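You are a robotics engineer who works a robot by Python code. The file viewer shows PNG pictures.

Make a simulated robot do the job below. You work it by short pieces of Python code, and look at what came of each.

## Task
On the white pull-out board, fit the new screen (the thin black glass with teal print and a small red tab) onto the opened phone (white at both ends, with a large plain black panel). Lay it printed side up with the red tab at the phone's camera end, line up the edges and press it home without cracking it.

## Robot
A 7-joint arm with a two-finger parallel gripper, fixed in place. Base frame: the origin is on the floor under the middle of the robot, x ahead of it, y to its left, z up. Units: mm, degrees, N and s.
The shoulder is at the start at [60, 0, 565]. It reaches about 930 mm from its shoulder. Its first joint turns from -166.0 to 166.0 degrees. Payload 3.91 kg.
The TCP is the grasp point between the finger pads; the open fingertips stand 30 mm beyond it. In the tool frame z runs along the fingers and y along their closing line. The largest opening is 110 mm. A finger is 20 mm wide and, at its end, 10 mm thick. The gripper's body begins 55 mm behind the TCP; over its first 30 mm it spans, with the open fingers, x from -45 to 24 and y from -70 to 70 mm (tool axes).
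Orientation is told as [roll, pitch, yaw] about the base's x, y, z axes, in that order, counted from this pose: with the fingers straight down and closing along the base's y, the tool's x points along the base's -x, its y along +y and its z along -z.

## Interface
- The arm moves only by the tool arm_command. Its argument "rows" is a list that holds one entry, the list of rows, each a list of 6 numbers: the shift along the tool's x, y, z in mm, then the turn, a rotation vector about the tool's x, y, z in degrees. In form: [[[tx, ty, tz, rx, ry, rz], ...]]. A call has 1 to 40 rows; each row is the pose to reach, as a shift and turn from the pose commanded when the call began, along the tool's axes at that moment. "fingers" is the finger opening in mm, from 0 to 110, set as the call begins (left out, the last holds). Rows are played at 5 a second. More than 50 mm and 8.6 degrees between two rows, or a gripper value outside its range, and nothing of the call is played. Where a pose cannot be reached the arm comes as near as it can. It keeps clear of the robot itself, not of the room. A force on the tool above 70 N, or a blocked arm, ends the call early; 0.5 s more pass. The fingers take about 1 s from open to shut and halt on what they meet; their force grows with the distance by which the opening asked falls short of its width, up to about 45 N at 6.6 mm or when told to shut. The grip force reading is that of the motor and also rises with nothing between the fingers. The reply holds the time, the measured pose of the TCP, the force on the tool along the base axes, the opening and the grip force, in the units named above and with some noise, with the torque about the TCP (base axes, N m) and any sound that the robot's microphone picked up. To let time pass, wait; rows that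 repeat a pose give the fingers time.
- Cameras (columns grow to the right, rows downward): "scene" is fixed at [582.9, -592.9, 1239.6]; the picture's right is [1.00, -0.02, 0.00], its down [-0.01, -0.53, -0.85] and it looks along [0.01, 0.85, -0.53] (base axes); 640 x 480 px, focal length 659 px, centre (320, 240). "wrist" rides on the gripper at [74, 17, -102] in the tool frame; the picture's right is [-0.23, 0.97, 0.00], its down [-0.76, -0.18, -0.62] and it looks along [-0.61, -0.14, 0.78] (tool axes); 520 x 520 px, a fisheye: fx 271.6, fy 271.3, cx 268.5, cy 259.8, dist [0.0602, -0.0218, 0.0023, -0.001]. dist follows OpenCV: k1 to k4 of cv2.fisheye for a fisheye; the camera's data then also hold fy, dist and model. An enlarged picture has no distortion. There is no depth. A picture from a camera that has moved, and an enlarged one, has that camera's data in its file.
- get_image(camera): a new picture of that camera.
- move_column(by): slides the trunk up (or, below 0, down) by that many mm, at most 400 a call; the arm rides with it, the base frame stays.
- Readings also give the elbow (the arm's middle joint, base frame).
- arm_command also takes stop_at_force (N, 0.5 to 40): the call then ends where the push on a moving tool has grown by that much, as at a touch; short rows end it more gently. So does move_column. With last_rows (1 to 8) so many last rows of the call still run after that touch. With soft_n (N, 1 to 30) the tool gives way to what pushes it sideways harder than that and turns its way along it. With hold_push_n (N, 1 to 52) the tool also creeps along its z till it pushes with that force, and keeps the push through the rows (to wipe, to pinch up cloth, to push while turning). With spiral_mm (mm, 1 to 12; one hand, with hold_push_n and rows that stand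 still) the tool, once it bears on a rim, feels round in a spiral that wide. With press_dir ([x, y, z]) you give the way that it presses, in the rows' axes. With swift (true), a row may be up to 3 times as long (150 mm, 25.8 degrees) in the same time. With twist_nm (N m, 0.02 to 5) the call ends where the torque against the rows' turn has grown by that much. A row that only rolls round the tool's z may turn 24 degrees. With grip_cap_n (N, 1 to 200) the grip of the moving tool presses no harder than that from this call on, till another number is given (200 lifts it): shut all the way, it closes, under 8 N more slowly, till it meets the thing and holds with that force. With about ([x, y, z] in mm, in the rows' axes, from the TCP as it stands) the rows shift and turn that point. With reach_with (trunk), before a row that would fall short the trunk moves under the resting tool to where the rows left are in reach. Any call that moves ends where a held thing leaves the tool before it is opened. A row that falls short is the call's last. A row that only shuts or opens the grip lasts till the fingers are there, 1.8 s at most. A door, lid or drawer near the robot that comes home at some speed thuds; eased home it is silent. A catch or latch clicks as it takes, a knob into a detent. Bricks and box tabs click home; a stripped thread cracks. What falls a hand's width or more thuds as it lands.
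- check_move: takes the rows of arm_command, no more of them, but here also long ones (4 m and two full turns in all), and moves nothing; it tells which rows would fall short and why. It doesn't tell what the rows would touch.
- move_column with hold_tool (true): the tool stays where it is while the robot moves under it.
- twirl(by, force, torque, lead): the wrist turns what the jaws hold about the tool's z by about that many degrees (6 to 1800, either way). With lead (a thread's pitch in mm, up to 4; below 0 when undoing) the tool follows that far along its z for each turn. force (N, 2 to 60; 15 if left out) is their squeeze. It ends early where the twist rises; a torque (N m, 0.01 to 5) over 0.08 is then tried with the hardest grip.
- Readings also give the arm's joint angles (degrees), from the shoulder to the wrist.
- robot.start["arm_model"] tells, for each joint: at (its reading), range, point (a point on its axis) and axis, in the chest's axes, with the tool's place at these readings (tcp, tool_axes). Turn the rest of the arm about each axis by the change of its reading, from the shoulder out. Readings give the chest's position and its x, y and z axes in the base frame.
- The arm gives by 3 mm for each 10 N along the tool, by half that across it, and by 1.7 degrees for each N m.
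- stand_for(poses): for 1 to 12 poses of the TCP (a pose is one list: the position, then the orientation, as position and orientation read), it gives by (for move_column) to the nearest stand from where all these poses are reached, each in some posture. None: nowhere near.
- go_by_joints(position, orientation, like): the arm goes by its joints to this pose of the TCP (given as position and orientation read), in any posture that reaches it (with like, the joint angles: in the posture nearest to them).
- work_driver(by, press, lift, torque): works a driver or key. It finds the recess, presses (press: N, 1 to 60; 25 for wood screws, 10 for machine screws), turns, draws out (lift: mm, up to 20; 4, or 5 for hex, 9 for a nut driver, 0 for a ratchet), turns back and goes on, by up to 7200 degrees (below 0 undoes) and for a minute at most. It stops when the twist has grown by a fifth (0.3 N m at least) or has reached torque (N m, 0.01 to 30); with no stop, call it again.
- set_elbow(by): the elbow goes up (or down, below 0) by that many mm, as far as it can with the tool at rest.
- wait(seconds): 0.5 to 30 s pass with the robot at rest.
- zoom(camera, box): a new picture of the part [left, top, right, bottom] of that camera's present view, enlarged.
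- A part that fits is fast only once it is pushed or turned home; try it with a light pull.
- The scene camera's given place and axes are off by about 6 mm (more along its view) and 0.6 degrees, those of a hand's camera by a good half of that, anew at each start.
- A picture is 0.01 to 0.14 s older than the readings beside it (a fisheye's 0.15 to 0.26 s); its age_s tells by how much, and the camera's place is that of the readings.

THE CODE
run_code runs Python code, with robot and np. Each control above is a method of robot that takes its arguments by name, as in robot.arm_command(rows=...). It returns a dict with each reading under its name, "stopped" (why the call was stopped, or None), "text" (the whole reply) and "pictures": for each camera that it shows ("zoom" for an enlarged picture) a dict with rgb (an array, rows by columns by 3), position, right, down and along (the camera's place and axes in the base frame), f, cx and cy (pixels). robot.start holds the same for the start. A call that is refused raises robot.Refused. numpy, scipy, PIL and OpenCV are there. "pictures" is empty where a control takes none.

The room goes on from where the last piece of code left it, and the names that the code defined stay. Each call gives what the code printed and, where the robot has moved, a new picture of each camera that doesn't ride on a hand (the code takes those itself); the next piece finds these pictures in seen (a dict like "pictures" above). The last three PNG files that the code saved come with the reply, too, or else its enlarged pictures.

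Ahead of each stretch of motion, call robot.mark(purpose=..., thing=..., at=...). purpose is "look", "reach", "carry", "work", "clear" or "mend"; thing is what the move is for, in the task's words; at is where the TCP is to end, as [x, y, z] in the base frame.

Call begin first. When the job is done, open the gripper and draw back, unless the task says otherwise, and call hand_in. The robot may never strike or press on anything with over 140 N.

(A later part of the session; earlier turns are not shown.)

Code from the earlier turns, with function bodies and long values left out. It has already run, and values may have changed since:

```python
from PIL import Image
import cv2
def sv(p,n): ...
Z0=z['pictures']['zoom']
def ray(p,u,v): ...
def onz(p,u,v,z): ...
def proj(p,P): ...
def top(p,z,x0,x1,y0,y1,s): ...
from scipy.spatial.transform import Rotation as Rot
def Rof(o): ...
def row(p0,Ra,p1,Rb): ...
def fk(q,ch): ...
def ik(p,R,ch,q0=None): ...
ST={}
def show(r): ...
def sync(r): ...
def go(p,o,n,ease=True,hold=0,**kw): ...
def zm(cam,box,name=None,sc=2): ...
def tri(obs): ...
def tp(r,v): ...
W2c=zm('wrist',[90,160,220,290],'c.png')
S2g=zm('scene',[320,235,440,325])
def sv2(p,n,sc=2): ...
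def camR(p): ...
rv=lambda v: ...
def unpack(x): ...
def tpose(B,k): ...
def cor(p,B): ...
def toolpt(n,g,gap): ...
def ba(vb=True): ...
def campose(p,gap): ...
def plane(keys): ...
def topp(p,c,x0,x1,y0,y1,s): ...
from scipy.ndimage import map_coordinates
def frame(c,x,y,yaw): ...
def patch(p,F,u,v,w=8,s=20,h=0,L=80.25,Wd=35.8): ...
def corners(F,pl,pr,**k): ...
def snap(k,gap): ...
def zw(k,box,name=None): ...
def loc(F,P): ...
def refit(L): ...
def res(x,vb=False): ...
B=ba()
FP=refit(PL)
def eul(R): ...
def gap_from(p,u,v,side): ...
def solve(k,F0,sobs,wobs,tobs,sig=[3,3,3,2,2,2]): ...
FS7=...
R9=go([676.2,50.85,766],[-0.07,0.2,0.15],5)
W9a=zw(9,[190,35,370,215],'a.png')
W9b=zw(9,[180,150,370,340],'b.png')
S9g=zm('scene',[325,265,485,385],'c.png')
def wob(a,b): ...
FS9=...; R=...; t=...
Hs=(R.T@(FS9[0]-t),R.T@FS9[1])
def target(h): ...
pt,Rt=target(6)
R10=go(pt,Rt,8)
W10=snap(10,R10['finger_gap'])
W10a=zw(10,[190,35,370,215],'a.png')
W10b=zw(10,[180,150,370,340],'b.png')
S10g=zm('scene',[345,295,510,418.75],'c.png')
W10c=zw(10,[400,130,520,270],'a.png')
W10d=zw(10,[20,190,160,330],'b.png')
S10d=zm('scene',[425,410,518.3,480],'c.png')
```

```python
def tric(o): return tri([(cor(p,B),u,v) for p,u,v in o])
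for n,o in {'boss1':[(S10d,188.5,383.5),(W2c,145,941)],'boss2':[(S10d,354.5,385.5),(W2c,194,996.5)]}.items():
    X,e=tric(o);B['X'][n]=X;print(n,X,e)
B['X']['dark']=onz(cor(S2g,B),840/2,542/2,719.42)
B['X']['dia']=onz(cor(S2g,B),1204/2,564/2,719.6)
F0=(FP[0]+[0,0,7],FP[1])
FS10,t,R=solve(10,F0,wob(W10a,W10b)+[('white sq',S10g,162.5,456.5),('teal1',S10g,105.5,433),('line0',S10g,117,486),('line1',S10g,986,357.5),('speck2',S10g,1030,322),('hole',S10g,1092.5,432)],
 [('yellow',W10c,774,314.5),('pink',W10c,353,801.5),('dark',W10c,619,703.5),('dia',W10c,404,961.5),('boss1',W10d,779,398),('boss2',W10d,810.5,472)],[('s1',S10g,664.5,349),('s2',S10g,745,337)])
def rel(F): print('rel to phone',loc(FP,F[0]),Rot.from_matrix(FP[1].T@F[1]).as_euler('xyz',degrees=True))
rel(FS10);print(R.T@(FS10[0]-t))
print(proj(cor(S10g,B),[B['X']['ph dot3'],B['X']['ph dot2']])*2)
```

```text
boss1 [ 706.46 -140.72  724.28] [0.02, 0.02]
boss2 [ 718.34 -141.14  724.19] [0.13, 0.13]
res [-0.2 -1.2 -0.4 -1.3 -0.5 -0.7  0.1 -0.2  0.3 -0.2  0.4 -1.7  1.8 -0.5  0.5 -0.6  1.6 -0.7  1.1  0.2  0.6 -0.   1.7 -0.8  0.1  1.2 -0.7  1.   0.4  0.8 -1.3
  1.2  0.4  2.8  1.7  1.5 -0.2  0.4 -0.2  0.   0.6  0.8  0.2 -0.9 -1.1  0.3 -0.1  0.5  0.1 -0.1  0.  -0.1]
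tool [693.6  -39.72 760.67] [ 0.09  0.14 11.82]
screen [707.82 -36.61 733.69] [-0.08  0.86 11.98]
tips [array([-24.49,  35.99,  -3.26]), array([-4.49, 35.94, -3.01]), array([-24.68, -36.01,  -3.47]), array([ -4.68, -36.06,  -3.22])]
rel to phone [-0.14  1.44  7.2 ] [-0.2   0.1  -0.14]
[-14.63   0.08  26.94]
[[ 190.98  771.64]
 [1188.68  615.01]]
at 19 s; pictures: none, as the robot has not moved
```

```python
ST['p'],ST['R']=t,R
Hs=(R.T@(FS10[0]-t),R.T@FS10[1])
pt,Rt=target(2.0)
R11=go(pt,Rt,3,stop_at_force=3)
def match(p0,u,v,p1,h=14,s=40):
    g0=cv2.resize(p0['rgb'],None,fx=2,fy=2,interpolation=cv2.INTER_CUBIC);g1=cv2.resize(p1['rgb'],None,fx=2,fy=2,interpolation=cv2.INTER_CUBIC)
    g0=cv2.copyMakeBorder(g0,100,100,100,100,cv2.BORDER_REPLICATE);g1=cv2.copyMakeBorder(g1,100,100,100,100,cv2.BORDER_REPLICATE)
    a,b=int(u)+100,int(v)+100
    m=cv2.matchTemplate(g1[b-h-s:b+h+s+1,a-h-s:a+h+s+1],g0[b-h:b+h+1,a-h:a+h+1],cv2.TM_CCOEFF_NORMED)
    j,i=np.unravel_index(m[1:-1,1:-1].argmax(),(2*s-1,2*s-1));j+=1;i+=1
    sub=lambda l,c,r:.5*(l-r)/(l-2*c+r)
    return u+i-s+sub(*m[j,i-1:i+2]),v+j-s+sub(*m[j-1:j+2,i]),m[j,i]
REF=dict(s=wob(W10a,W10b)+[('white sq',S10g,162.5,456.5),('teal1',S10g,105.5,433),('line0',S10g,117,486),('line1',S10g,986,357.5),('speck2',S10g,1030,322),('hole',S10g,1092.5,432)],
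 w=[('yellow',W10c,774,314.5),('pink',W10c,353,801.5),('dark',W10c,619,703.5),('dia',W10c,404,961.5),('boss1',W10d,779,398),('boss2',W10d,810.5,472)],t=[('s1',S10g,664.5,349),('s2',S10g,745,337)])
def measure(k,gap,F0):
    snap(k,gap)
    N={id(W10a):zw(k,[190,35,370,215],'a.png'),id(W10b):zw(k,[180,150,370,340]),id(W10c):zw(k,[400,130,520,270]),id(W10d):zw(k,[20,190,160,330]),id(S10g):zm('scene',[345,295,510,418.75],'c.png')}
    O={}
    for g,L in REF.items():
        O[g]=[]
        for n,p,u,v in L:
            a,b,c=match(p,u,v,N[id(p)],h={'dia':55,'yellow':32,'white sq':24,'teal1':24}.get(n,18))
            if c>.7:O[g].append((n,N[id(p)],a,b))
            else:print('skip',n,c)
    F,t,R=solve(k,F0,O['s'],O['w'],O['t']);rel(F);return F,t,R,N
FS11,t,R,N11=measure(11,R11['finger_gap'],(FP[0]+[0,0,4],FP[1]))
```

```text
t 20.0 p [691.7, -42.0, 758.3] o [0.5, -0.3, 12.2] F [-0.3, -0.1, -0.8] M [-0.01, 0.03, -0.02] gap 71.3 grip 13.0 stop None
    joint angles: [4.0, 46.7, -0.3, 32.6, 0.8, 100.3, -16.4]
    joints allow a turn about the tool's z of: [190.0, -160.0]
    trunk travel left (down, up): [-190.0, 0.0]
{'position': array([693.54, -41.57, 758.86]), 'orientation': array([ 0.57, -0.25, 12.3 ]), 'finger_gap': 71.3}
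res [-0.8 -1.9 -1.4 -2.  -1.1 -1.1  0.8 -0.6  1.6  0.3  2.4  0.2  0.8 -0.7 -0.4 -0.9  1.2 -0.6  2.9  0.4  1.7  0.9  2.3  0.2  1.6  3.6 -0.3  0.3 -1.3  0.7 -3.1
 -0.5 -0.3  1.7  1.2  0.8 -0.8  0.  -0.6  0.3  0.4 -0.8 -1.2 -2.5  1.5 -2.6  0.  -0.3  0.2  0.2 -0.2  0.1]
tool [693.89 -42.18 757.89] [ 0.36 -0.05 12.04]
screen [708.2  -38.78 731.01] [ 0.36  0.33 12.3 ]
tips [array([-24.5 ,  35.94,  -3.27]), array([-4.5 , 35.85, -3.14]), array([-24.81, -36.06,  -3.27]), array([ -4.81, -36.15,  -3.14])]
rel to phone [-0.19 -0.76  4.53] [ 0.23 -0.44  0.18]
at 20 s; pictures: scene, a.png, c.png
```

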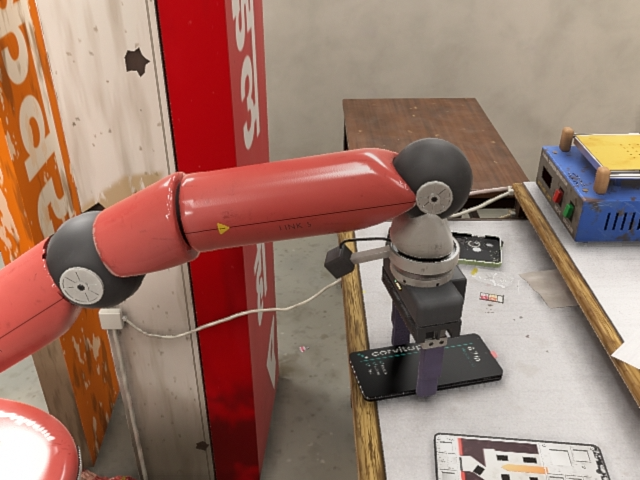

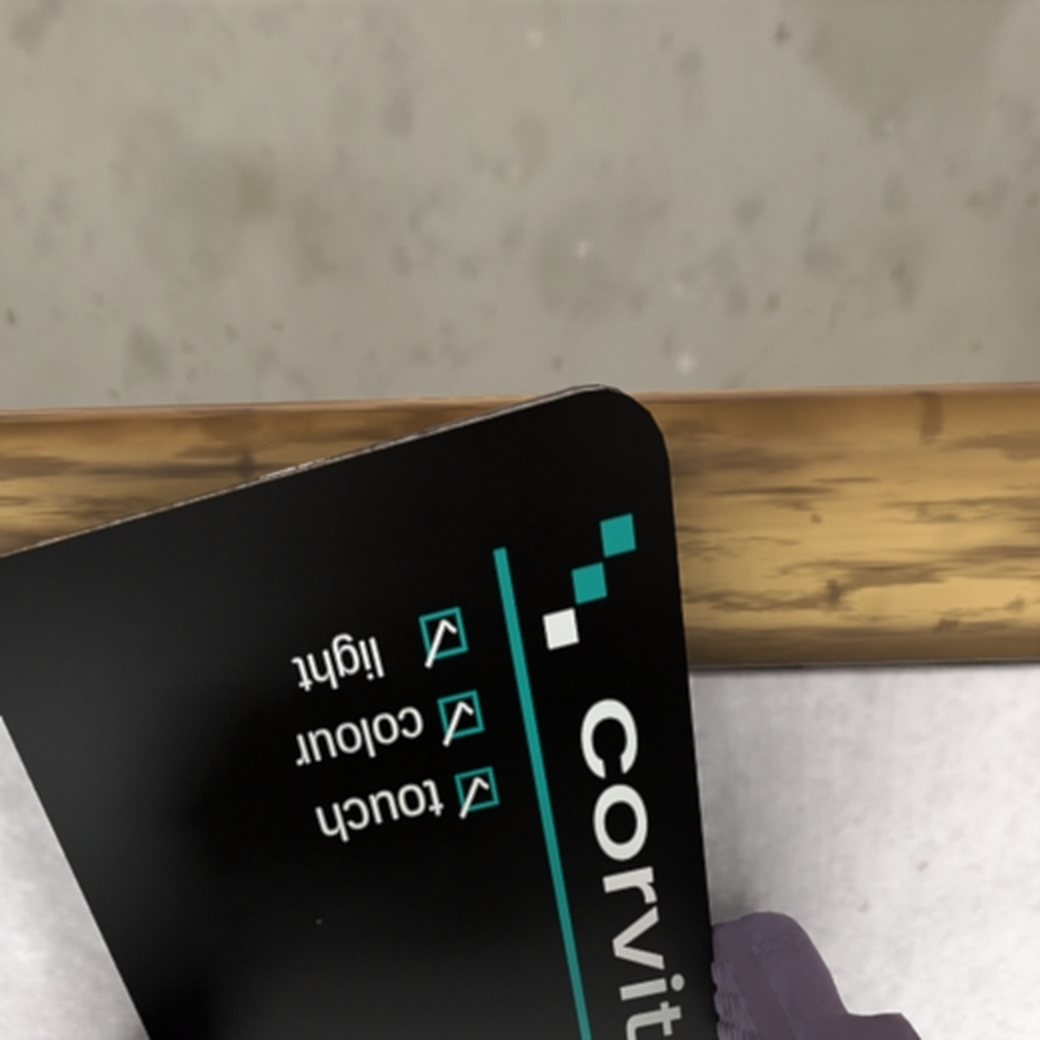

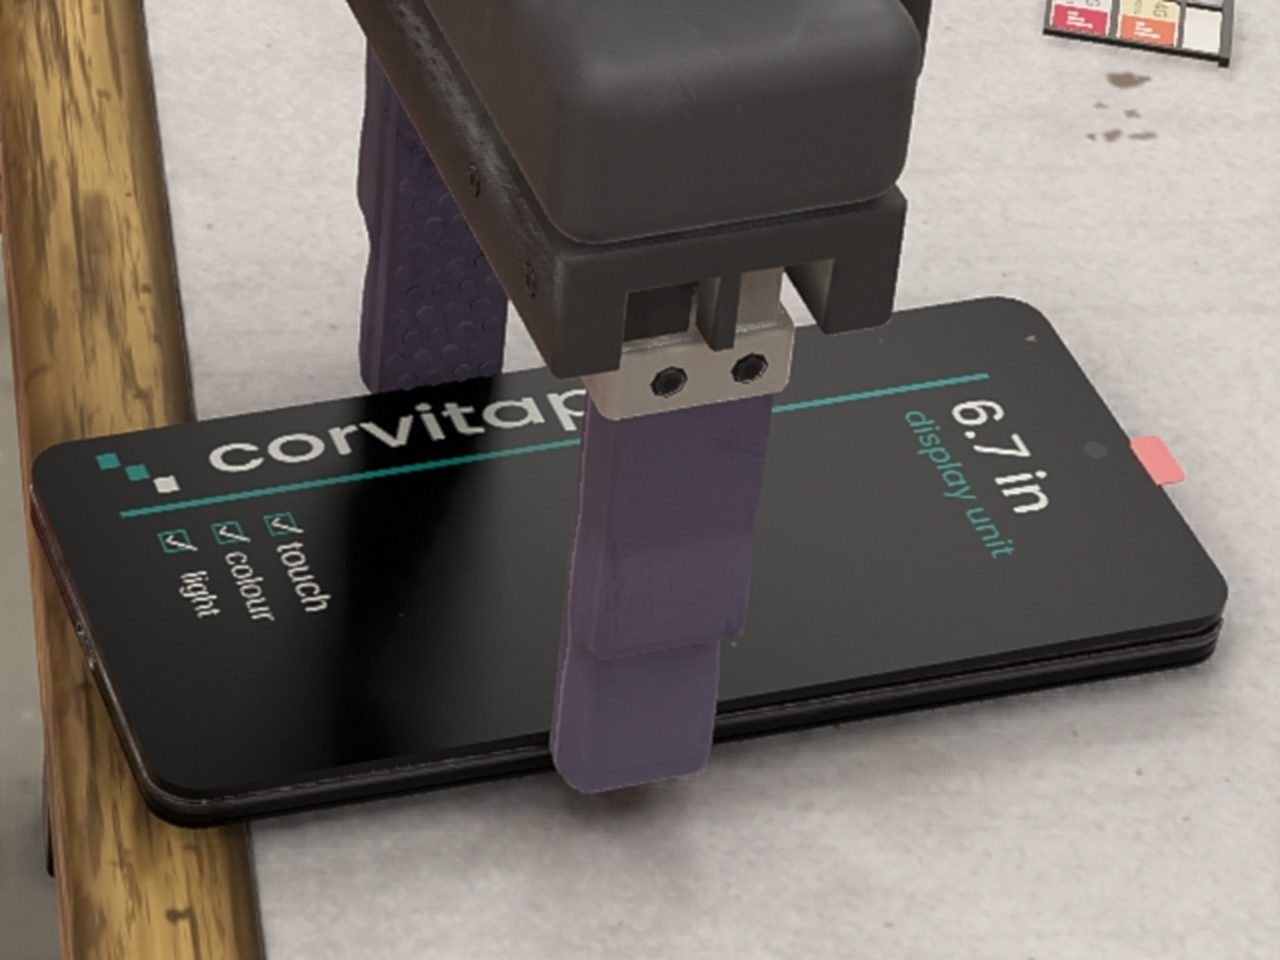

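```python
FS12,t,R,N12=measure(12,R11['finger_gap'],(FP[0]+[0,0,4],FP[1]))
E1=zw(12,[265,75,325,135],'a.png');E2=zw(12,[160,100,220,160],'b.png')
```

```text
{'position': array([693.54, -41.57, 758.86]), 'orientation': array([ 0.57, -0.25, 12.3 ]), 'finger_gap': 71.3}
res [-0.8 -1.7 -1.5 -1.8 -1.2 -0.9  0.8 -0.4  1.8  0.3  2.5  0.1  1.1 -0.8 -0.1 -1.  -0.7 -0.3  3.1  0.4  1.7  0.9  2.5  0.2  1.7  3.5 -0.3  0.2 -1.3  0.6 -3.2
 -0.5 -0.4  1.6  1.   0.7 -0.6  0.  -0.4  0.3  0.5 -0.8 -1.2 -2.5  1.5 -2.5  0.  -0.3  0.2  0.2 -0.2  0.1]
tool [693.91 -42.17 757.89] [ 0.36 -0.05 12.05]
screen [708.23 -38.76 731.  ] [ 0.37  0.34 12.31]
tips [array([-24.5 ,  35.93,  -3.28]), array([-4.5 , 35.84, -3.14]), array([-24.83, -36.06,  -3.26]), array([ -4.83, -36.16,  -3.12])]
rel to phone [-0.16 -0.75  4.52] [ 0.24 -0.42  0.2 ]
at 20 s; pictures: c.png, a.png, b.png
```

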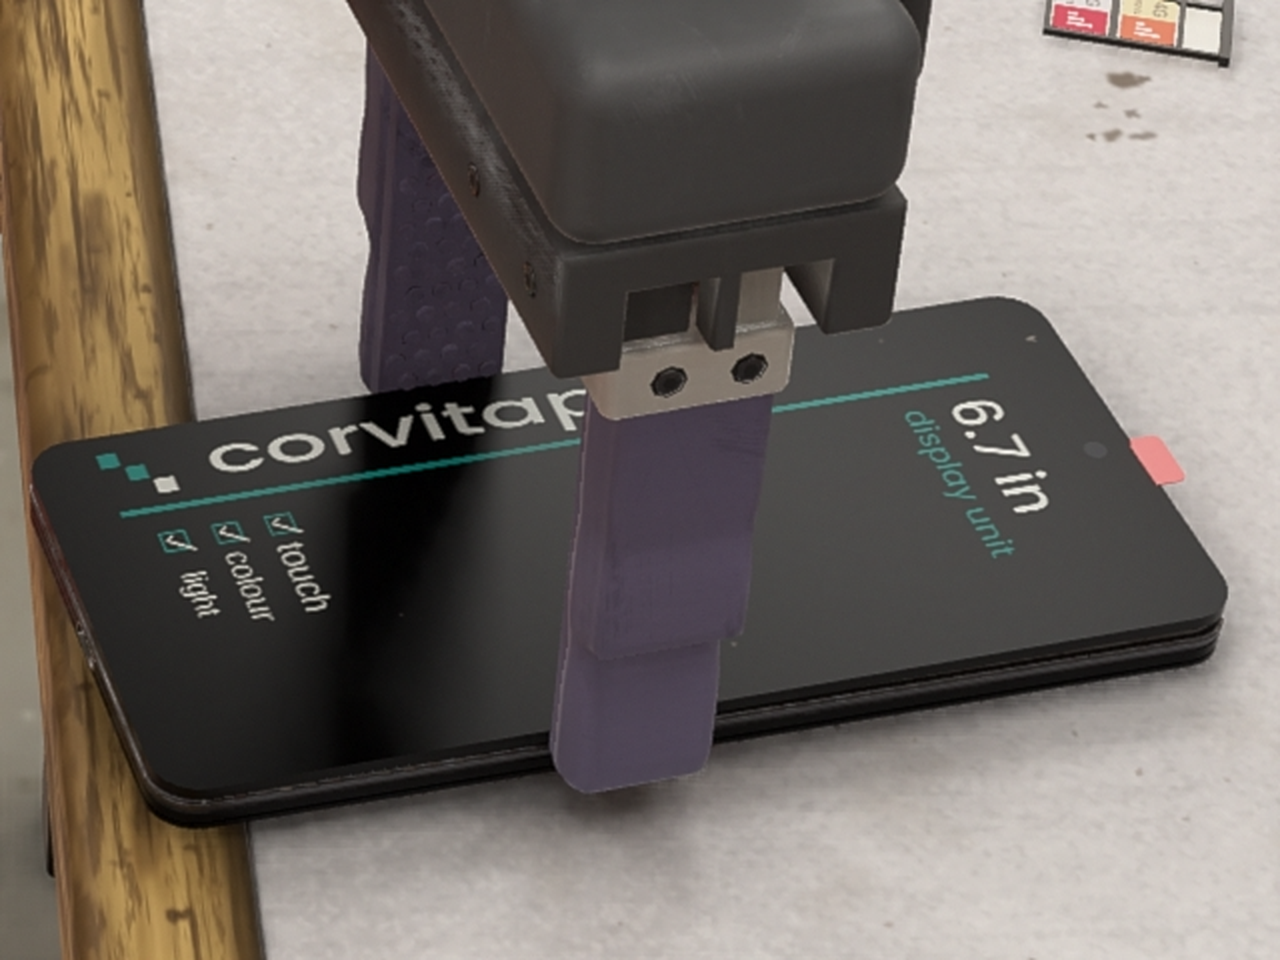

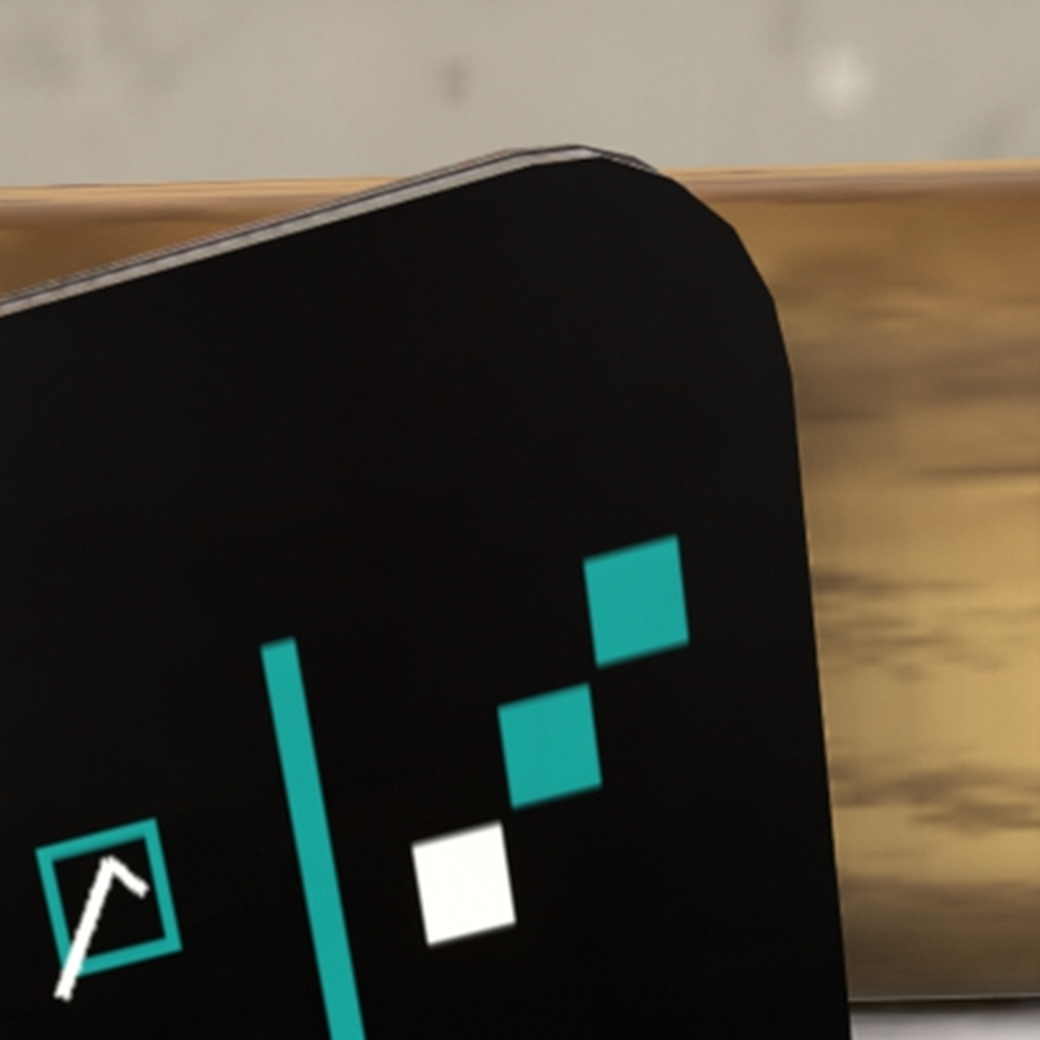

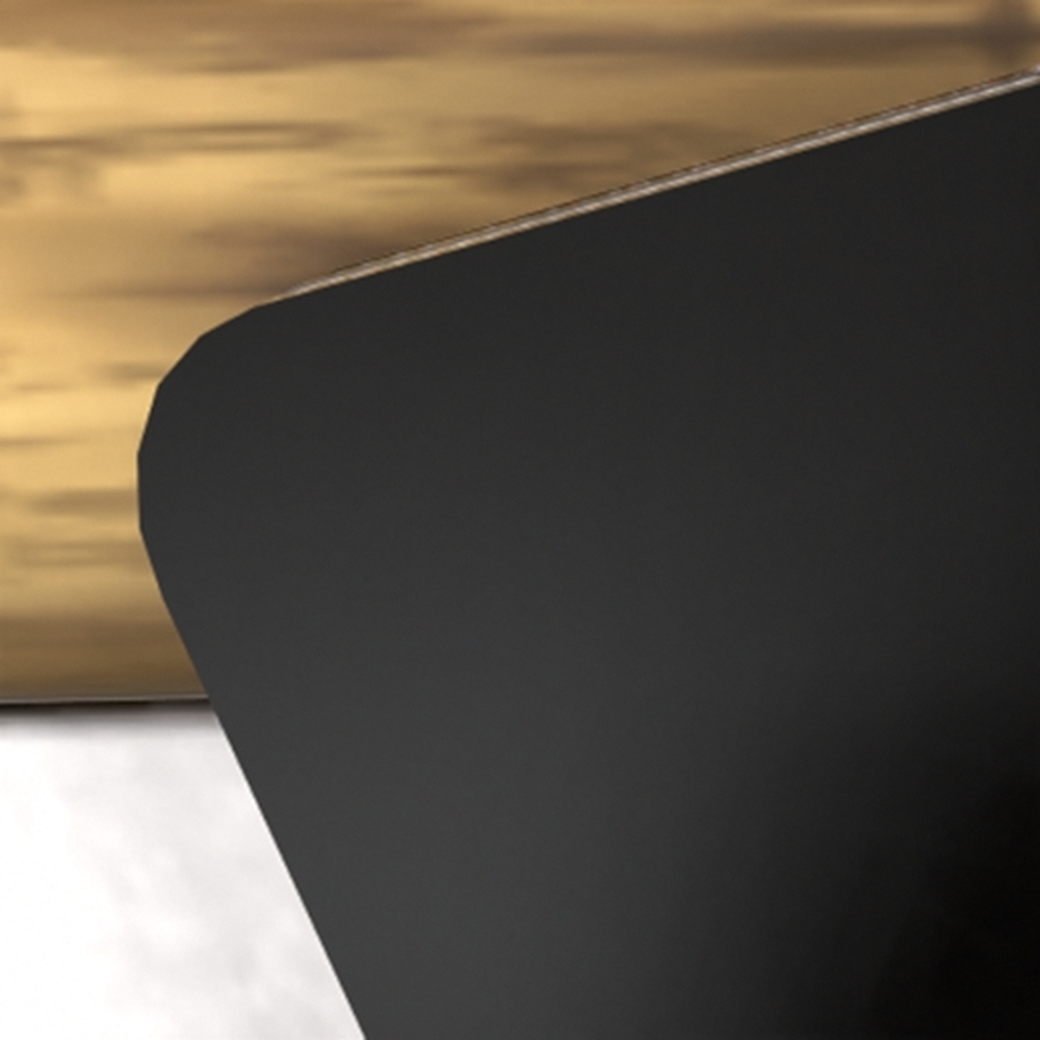

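```python
R13=go(ST['p']+FP[1]@[0,0.35,-0.9],rv(FP[1]@[-0.1,0.1,-0.05])@ST['R'],3,hold=1,stop_at_force=3)
FS13,t,R,N13=measure(13,R13['finger_gap'],(FP[0]+[0,0,3.5],FP[1]))
```

```text
t 21.0 p [693.8, -41.6, 756.9] o [0.5, -0.3, 12.2] F [0.0, -0.3, -0.1] M [0.01, 0.04, 0.0] gap 71.3 grip 13.0 stop None
    joint angles: [4.0, 46.8, -0.2, 32.7, 0.8, 100.3, -16.3]
    joints allow a turn about the tool's z of: [190.0, -160.0]
    trunk travel left (down, up): [-190.0, 0.0]
{'position': array([694.53, -42.29, 757.47]), 'orientation': array([ 0.51, -0.17, 12.3 ]), 'finger_gap': 71.3}
res [ 0.  -0.4 -0.2 -0.2 -0.1  0.1  0.3 -0.2  0.   0.   0.1  0.2  0.8 -0.1 -0.7 -0.4  0.3  0.2 -0.3  0.4 -0.2  0.   1.  -0.1 -0.2 -0.6 -0.2  0.2  0.1  0.1 -0.6
  0.7 -0.3  0.5  0.8 -0.6 -0.1  0.3 -0.2  0.2 -0.6  0.9 -0.6 -0.9 -0.1  0.1  0.1 -0.1  0.1  0.2 -0.1  0.2]
tool [694.05 -41.59 757.02] [ 0.42 -0.16 12.32]
screen [708.41 -38.21 730.15] [ 0.46  0.39 12.43]
tips [array([-24.58,  36.  ,  -3.36]), array([-4.58, 35.96, -3.17]), array([-24.72, -36.  ,  -3.31]), array([ -4.72, -36.04,  -3.11])]
rel to phone [ 0.15 -0.25  3.67] [ 0.33 -0.38  0.32]
at 21 s; pictures: scene, a.png, c.png
```

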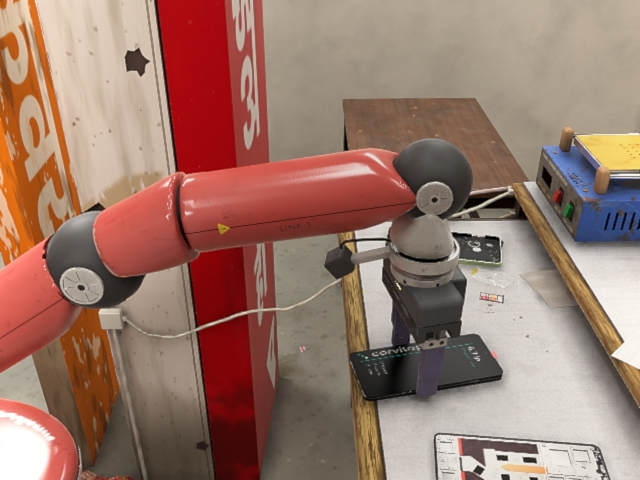

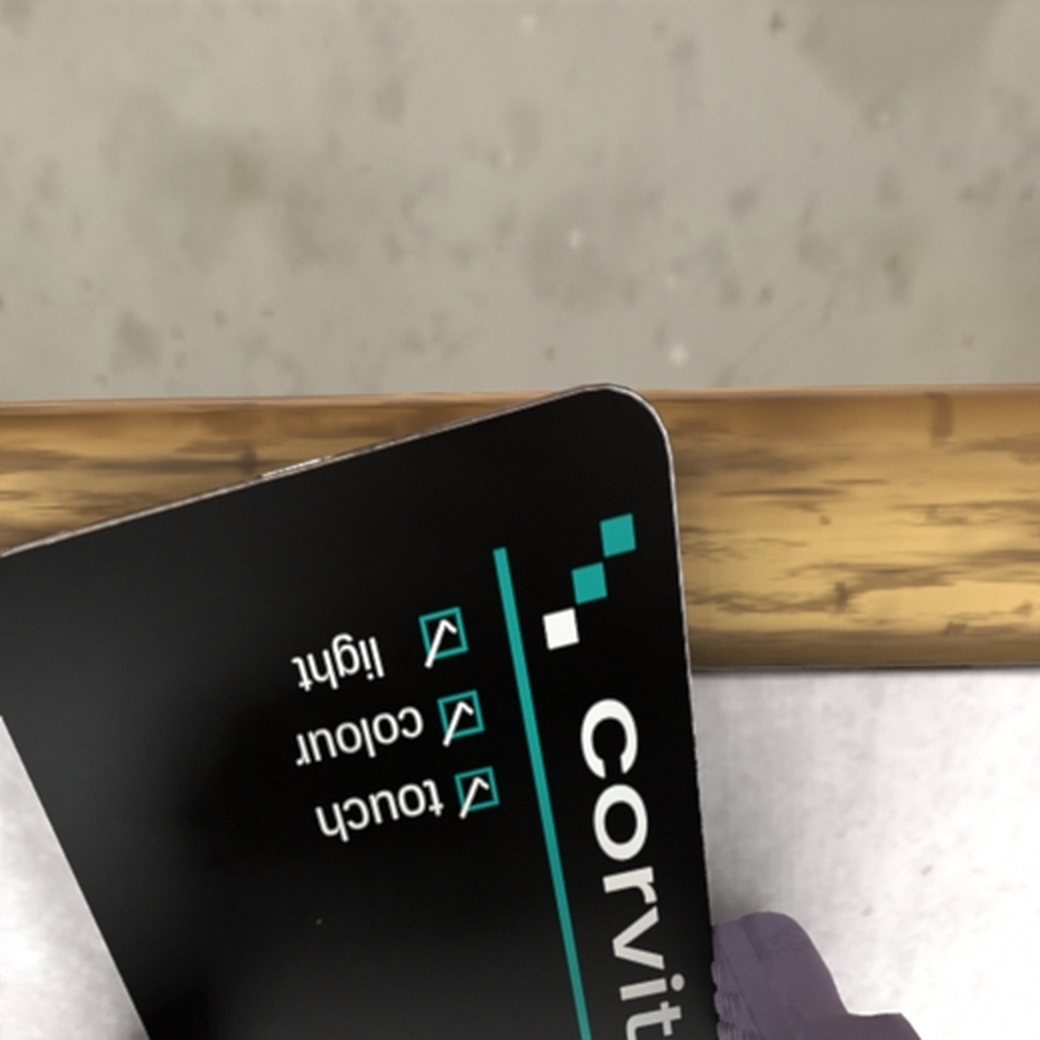

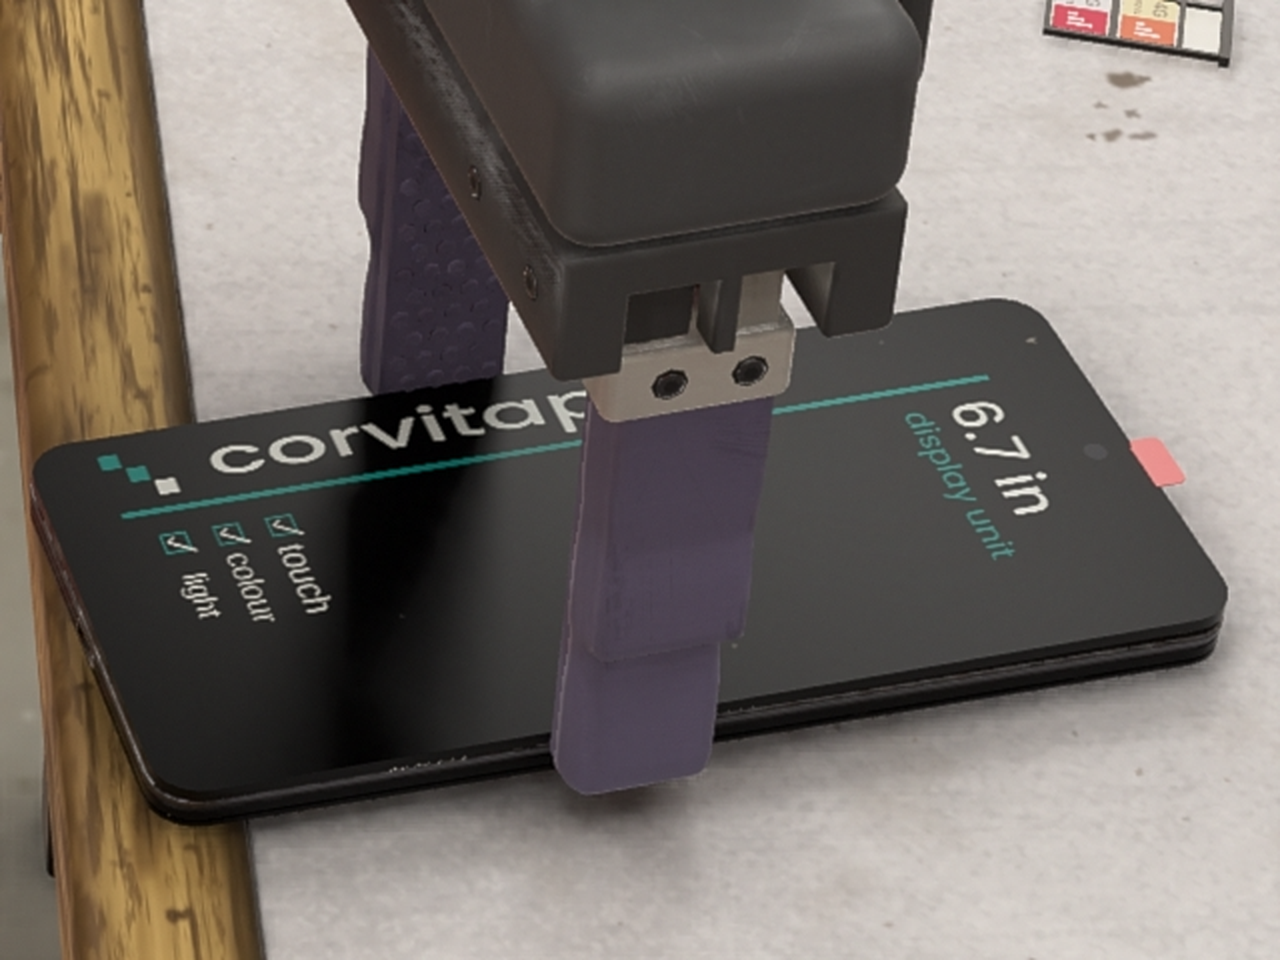

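```python
A=N12[id(S10g)];C=N13[id(S10g)]
def crop(p,b,s=5): return cv2.resize((255*(p['rgb'][b[1]:b[3],b[0]:b[2]]/255.)**.6).astype(np.uint8),None,fx=s,fy=s,interpolation=cv2.INTER_CUBIC)
Image.fromarray(np.vstack([np.hstack([crop(p,[40,365,160,425]),crop(p,[510,285,630,345])]) for p in (S10g,A,C)])).save('a.png')
def edge(p,F,axis,c,rng,h,w=3,sign=1):
    s=np.arange(c-w,c+w,.05);t_=np.linspace(*rng,80);S,T=np.meshgrid(s,t_);U,V=(S,T) if axis==0 else (T,S)
    P=F[0]+np.stack([U,V,np.zeros_like(U)+h],-1)@F[1].T;uv=proj(cor(p,B),P)-0.5
    g=map_coordinates(p['rgb'].mean(2),[uv[...,1],uv[...,0]],order=3).mean(0);d=np.gradient(g)*sign
    return round(float(s[d.argmax()]),2)
for p in (Z0,S10g,A,C): print([edge(p,FP,1,-36,r,-5,sign=-1) for r in ((-70,-64),(-55,-45),(-40,-30),(30,45),(55,70))],edge(p,FP,0,-80,(-28,-12),-5,sign=-1))
E3=zm('scene',[345,355,405,400+0],'b.png');E4=zm('scene',[450,345,510,390],'c.png')
```

```text
[-36.0, -36.0, -35.95, -35.9, -35.9] -78.3
[-35.95, -35.95, -35.95, -35.9, -35.9] -78.15
[-36.0, -36.05, -36.0, -35.95, -35.95] -78.2
[-35.6, -35.65, -35.65, -35.65, -35.7] -78.1
at 21 s; pictures: a.png, b.png, c.png
```

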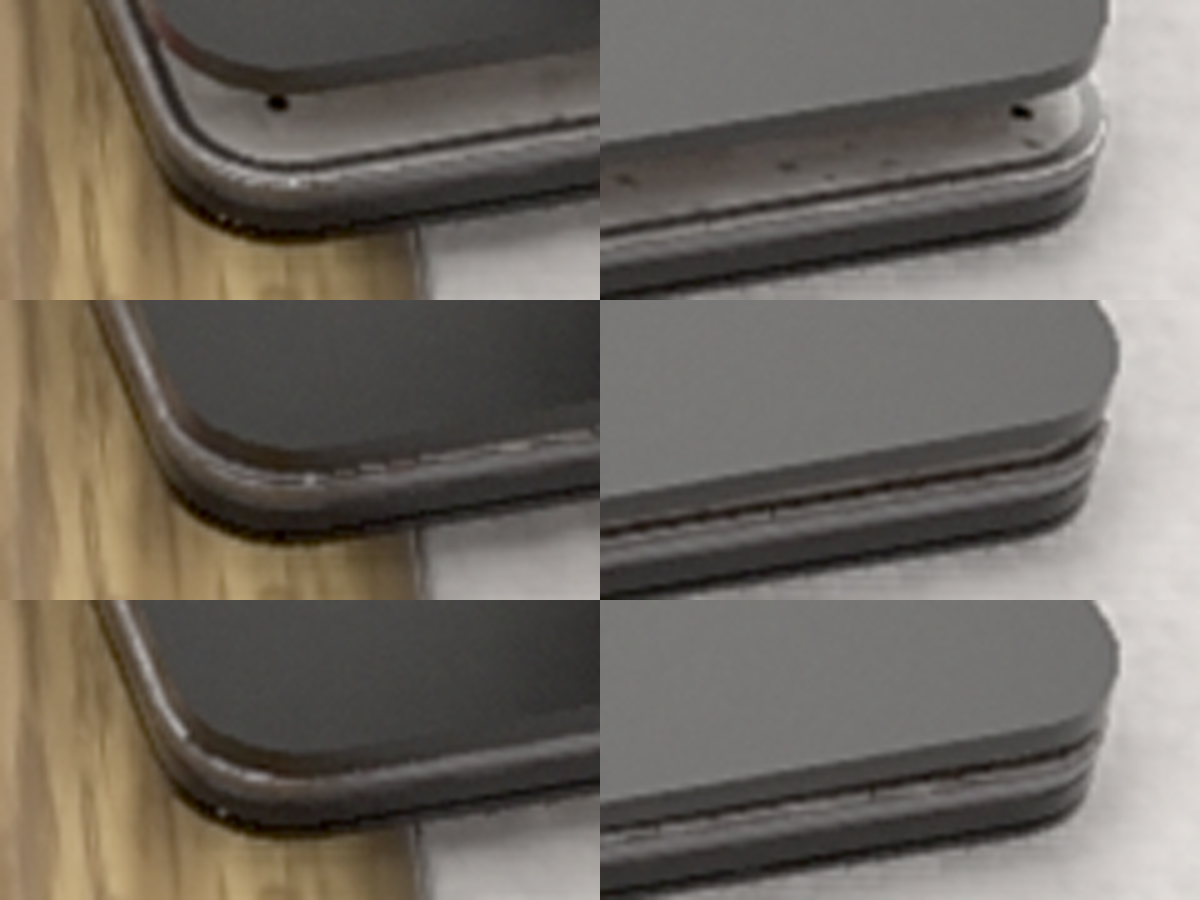

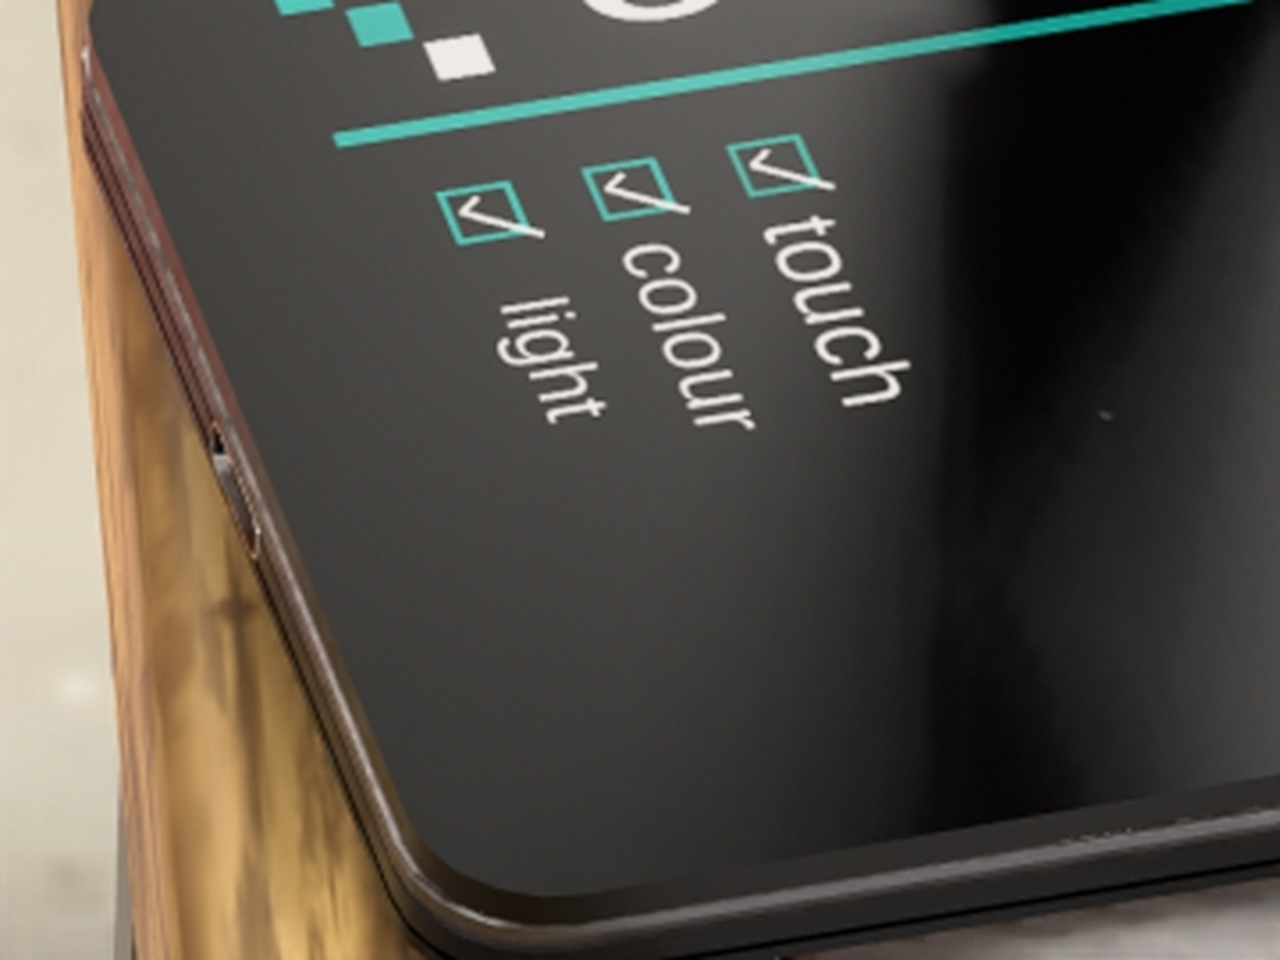

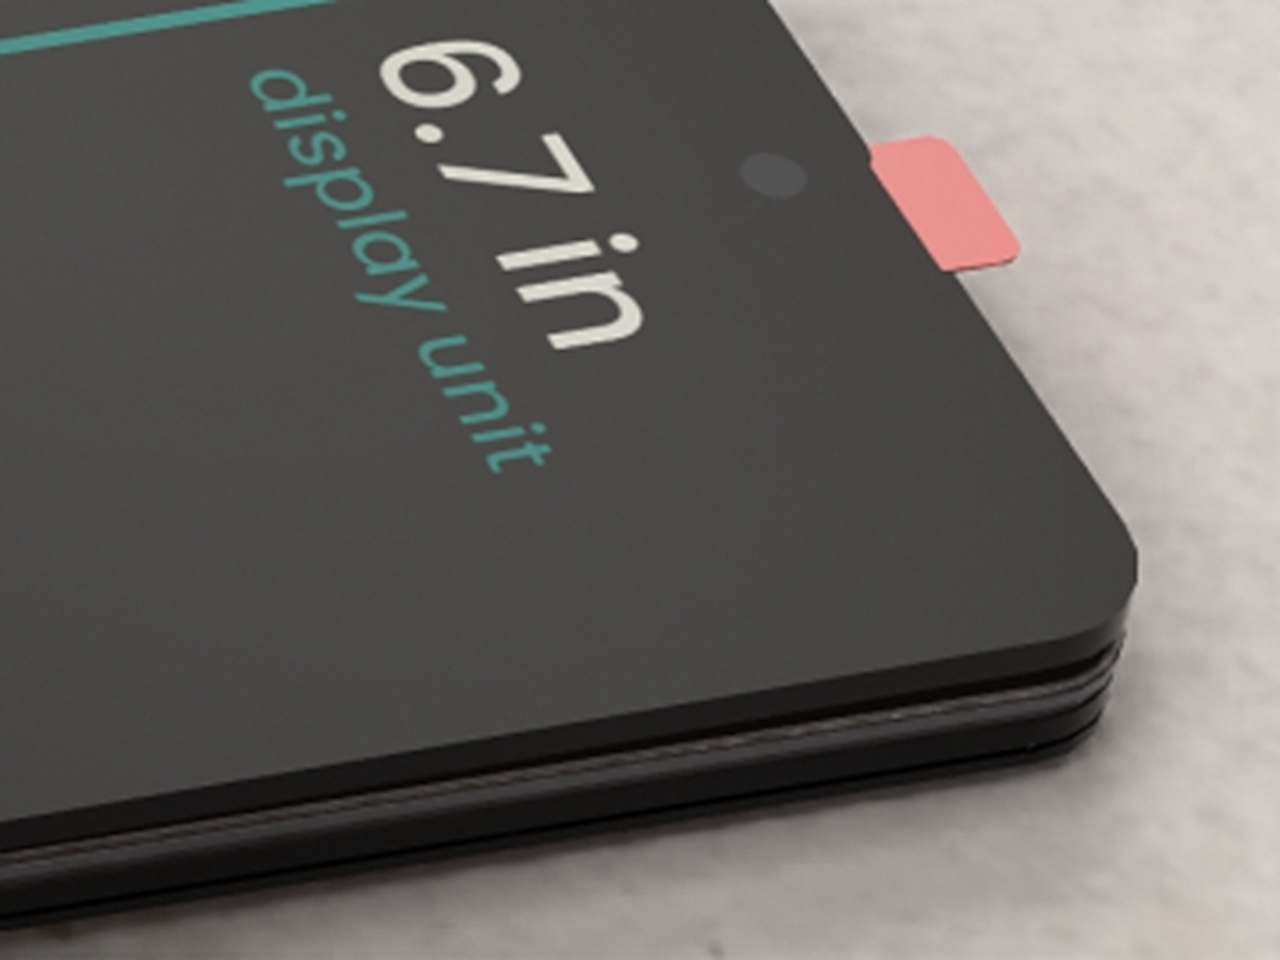

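```python
FP0=FP
RNG=((-70,-64),(-55,-45),(-40,-30),(30,45),(55,70))
e0=np.array([edge(S10g,FP0,1,-36,r,-5,sign=-1) for r in RNG]);u0=edge(S10g,FP0,0,-80,(-28,-12),-5,sign=-1)
def phone(p):
    global FP
    e=np.array([edge(p,FP0,1,-36,r,-5,sign=-1) for r in RNG])-e0;a,b=np.polyfit(np.mean(RNG,1),e,1);du=edge(p,FP0,0,-80,(-28,-12),-5,sign=-1)-u0
    FP=(FP0[0]+FP0[1]@[du,b,0],FP0[1]@rv([0,0,np.degrees(a)]));print('phone shift',round(du,2),round(b,2),round(np.degrees(a),2),e)
phone(C);rel(FS13)
R14=go(ST['p']+FP[1]@[0,0.0,1.0],ST['R'],1)
R14=go(ST['p']+FP[1]@[-0.05,0.55,0],rv(FP[1]@[-0.15,0.2,-0.3])@ST['R'],2,hold=1)
FS14,t,R,N14=measure(14,R14['finger_gap'],(FP[0]+[0,0,4.5],FP[1]));phone(N14[id(S10g)]);rel(FS14)
```

```text
phone shift 0.05 0.27 -0.06 [0.35 0.3  0.3  0.25 0.2 ]
rel to phone [ 0.1  -0.52  3.67] [ 0.33 -0.38  0.37]
t 21.4 p [693.9, -41.6, 757.0] o [0.5, -0.2, 12.2] F [-0.7, -0.7, 0.0] M [0.01, 0.03, 0.0] gap 71.3 grip 13.3 stop None
    joint angles: [4.0, 46.9, -0.2, 32.4, 0.8, 100.4, -16.3]
    joints allow a turn about the tool's z of: [190.0, -160.0]
    trunk travel left (down, up): [-190.0, 0.0]
t 22.1 p [695.4, -41.3, 757.3] o [0.0, 0.0, 11.8] F [0.1, 0.5, -0.1] M [0.03, 0.02, -0.01] gap 71.3 grip 13.3 stop None
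    joint angles: [3.6, 47.1, -0.5, 31.9, 0.5, 100.8, -15.7]
    joints allow a turn about the tool's z of: [190.0, -160.0]
    trunk travel left (down, up): [-190.0, 0.0]
{'position': array([694.05, -40.47, 757.53]), 'orientation': array([-0.03, -0.01, 11.87]), 'finger_gap': 71.3}
res [  0.7  -0.8   2.3  -3.1  -1.4  -2.3  -2.7   1.5  -0.6  -0.9   2.   -0.8   3.6  -0.1   1.9  -0.9   3.9   0.3   0.4   0.1  -0.2  -0.6   2.    0.4 -26.6  -0.8
  10.4   2.6  17.9   3.5   7.    3.1  -3.3  -6.2  -1.3  -7.5  -5.7   4.1  -5.7   2.1   1.   -0.4  -1.5  -3.7  -9.4   1.4   0.3  -0.   -0.2   0.1   0.1   0.1]
tool [694.88 -40.8  756.3 ] [-0.59 -0.85 12.  ]
screen [709.18 -37.87 730.4 ] [ 0.44  0.86 12.25]
tips [array([-23.92,  35.86,  -5.24]), array([-3.92, 35.78, -4.65]), array([-24.25, -36.12,  -3.96]), array([ -4.26, -36.21,  -3.36])]
rel to phone [ 0.92 -0.35  3.93] [0.31 0.09 0.19]
phone shift 0.15 0.54 -0.1 [0.65 0.65 0.6  0.45 0.45]
rel to phone [ 0.83 -0.62  3.93] [0.31 0.09 0.24]
at 22 s; pictures: scene, a.png, c.png
```

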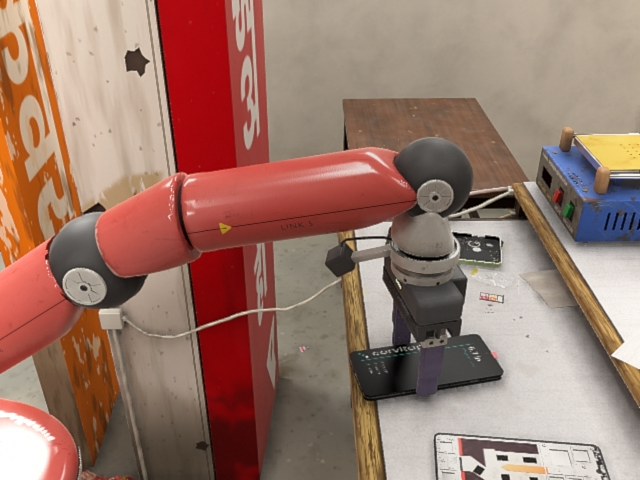

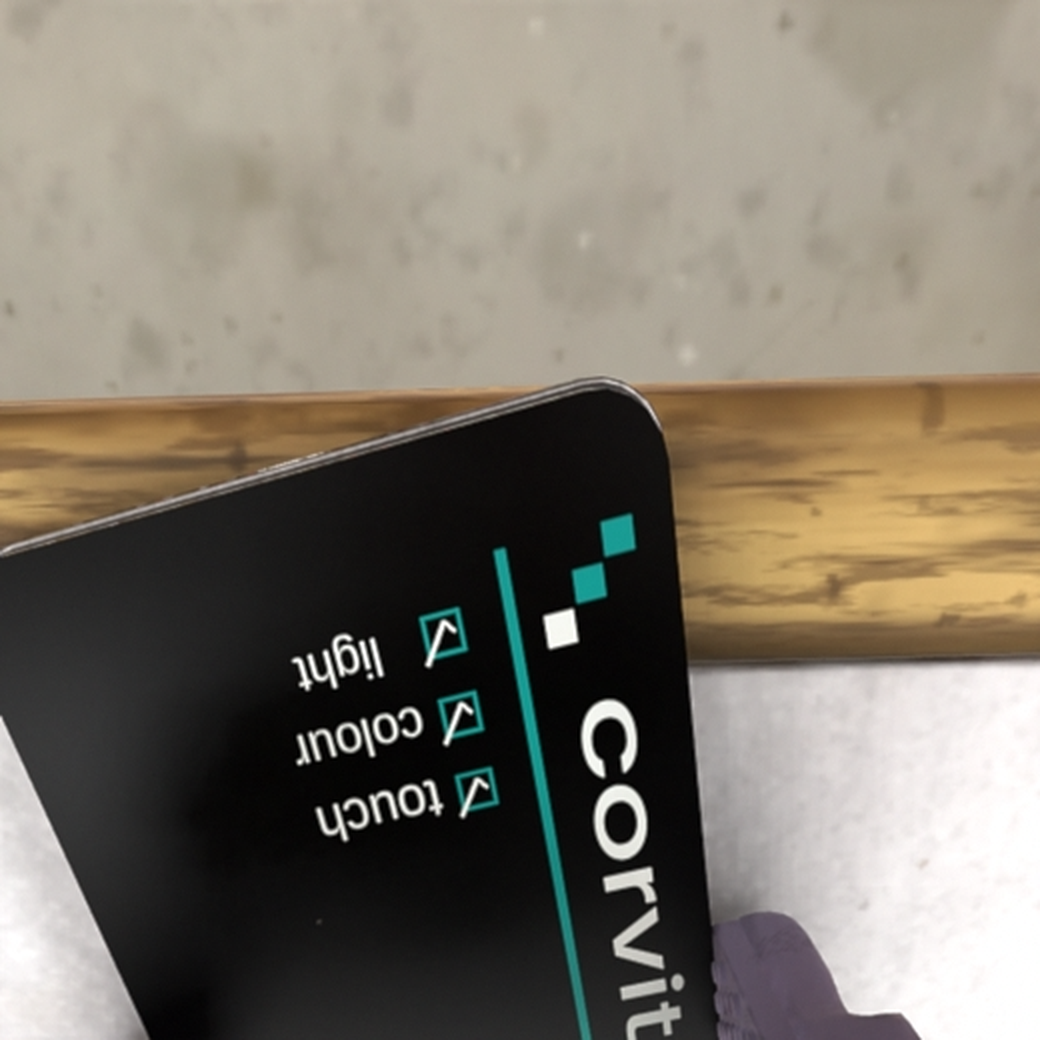

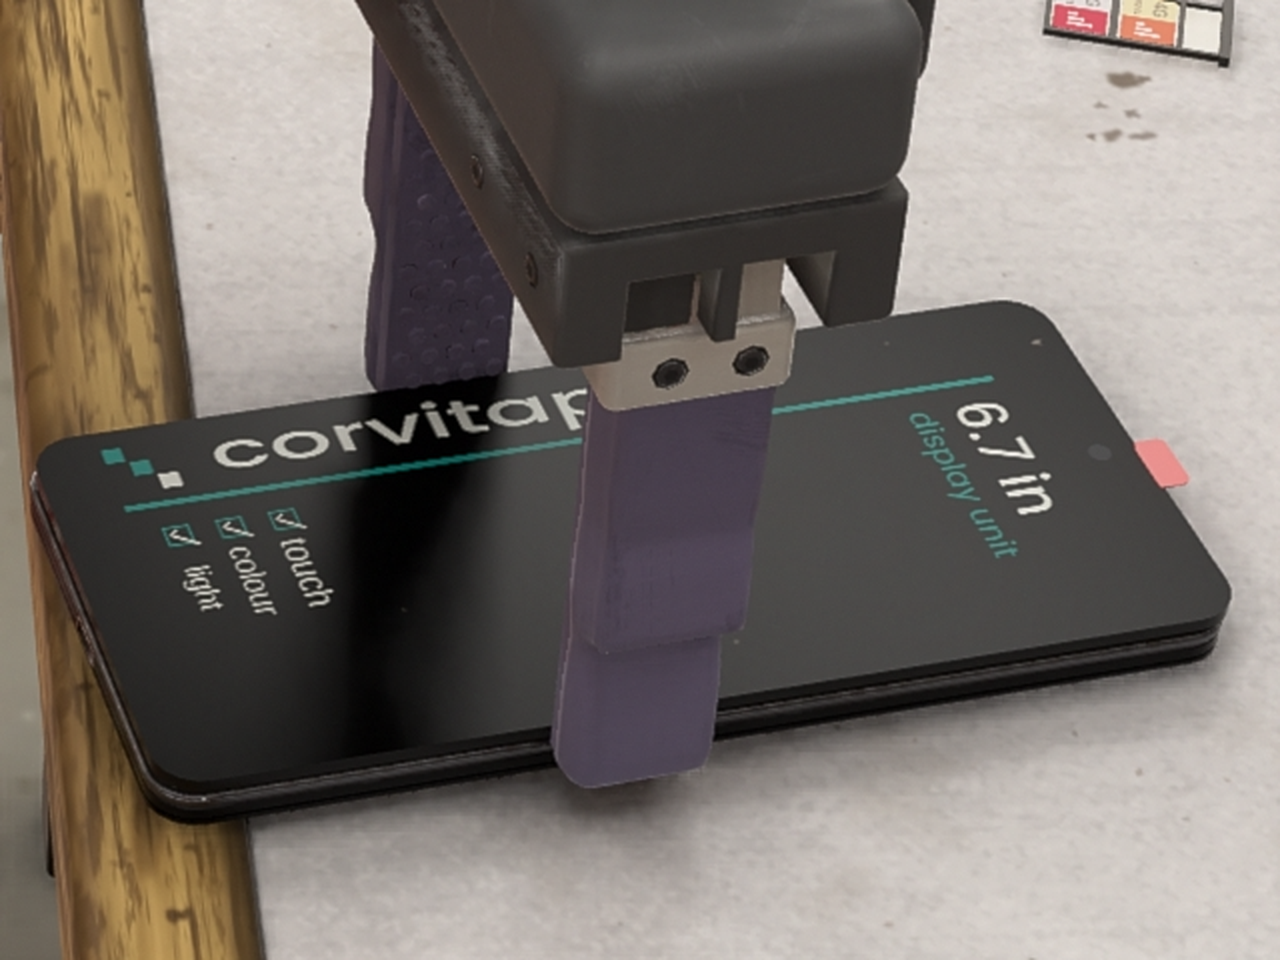

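```python
def resolve(k,N,F0):
    O={}
    for g,L in REF.items():
        O[g]=[]
        for n,p,u,v in L:
            a,b,c=match(p,u,v,N[id(p)],h={'dia':55,'yellow':32,'white sq':24,'teal1':24}.get(n,18),s=44 if n=='dia' else 65)
            if g=='w':print(n,round(a-u,1),round(b-v,1),round(float(c),2))
            if c>.7:O[g].append((n,N[id(p)],a,b))
            else:print('skip',n,c)
    F,t,R=solve(k,F0,O['s'],O['w'],O['t']);phone(N[id(S10g)]);rel(F);return F,t,R
FS14,t,R=resolve(14,N14,(FP[0]+[0,0,4.5],FP[1]))
```

```text
yellow 50.4 -1.2 1.0
pink 28.0 9.0 1.0
dark 36.1 7.8 1.0
dia 25.6 10.6 0.95
boss1 -6.2 8.4 0.99
boss2 -5.1 9.1 0.99
res [ 0.  -0.4 -0.2 -0.3 -0.1  0.   0.2 -0.3 -0.   0.   0.   0.1  0.8 -0.  -0.6 -0.4  0.8  0.1 -0.2  0.4 -0.3  0.   1.  -0.3 -0.2 -0.  -0.5  0.1  0.7 -0.3 -0.8
  0.9 -0.4  0.4  0.8 -0.6 -0.4  0.4 -0.4  0.1  0.6 -0.3 -0.3 -0.4  0.6 -0.2  0.2 -0.1 -0.2 -0.1 -0.1 -0. ]
tool [694.57 -40.73 757.32] [-0.05  0.05 11.84]
screen [708.9  -37.71 730.39] [-0.03  0.62 11.95]
tips [array([-24.58,  36.  ,  -3.35]), array([-4.58, 35.96, -3.15]), array([-24.71, -36.  ,  -3.32]), array([ -4.71, -36.04,  -3.12])]
phone shift 0.15 0.54 -0.1 [0.65 0.65 0.6  0.45 0.45]
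rel to phone [ 0.58 -0.4   3.92] [-0.16 -0.14 -0.06]
at 22 s; pictures: none, as the robot has not moved
```

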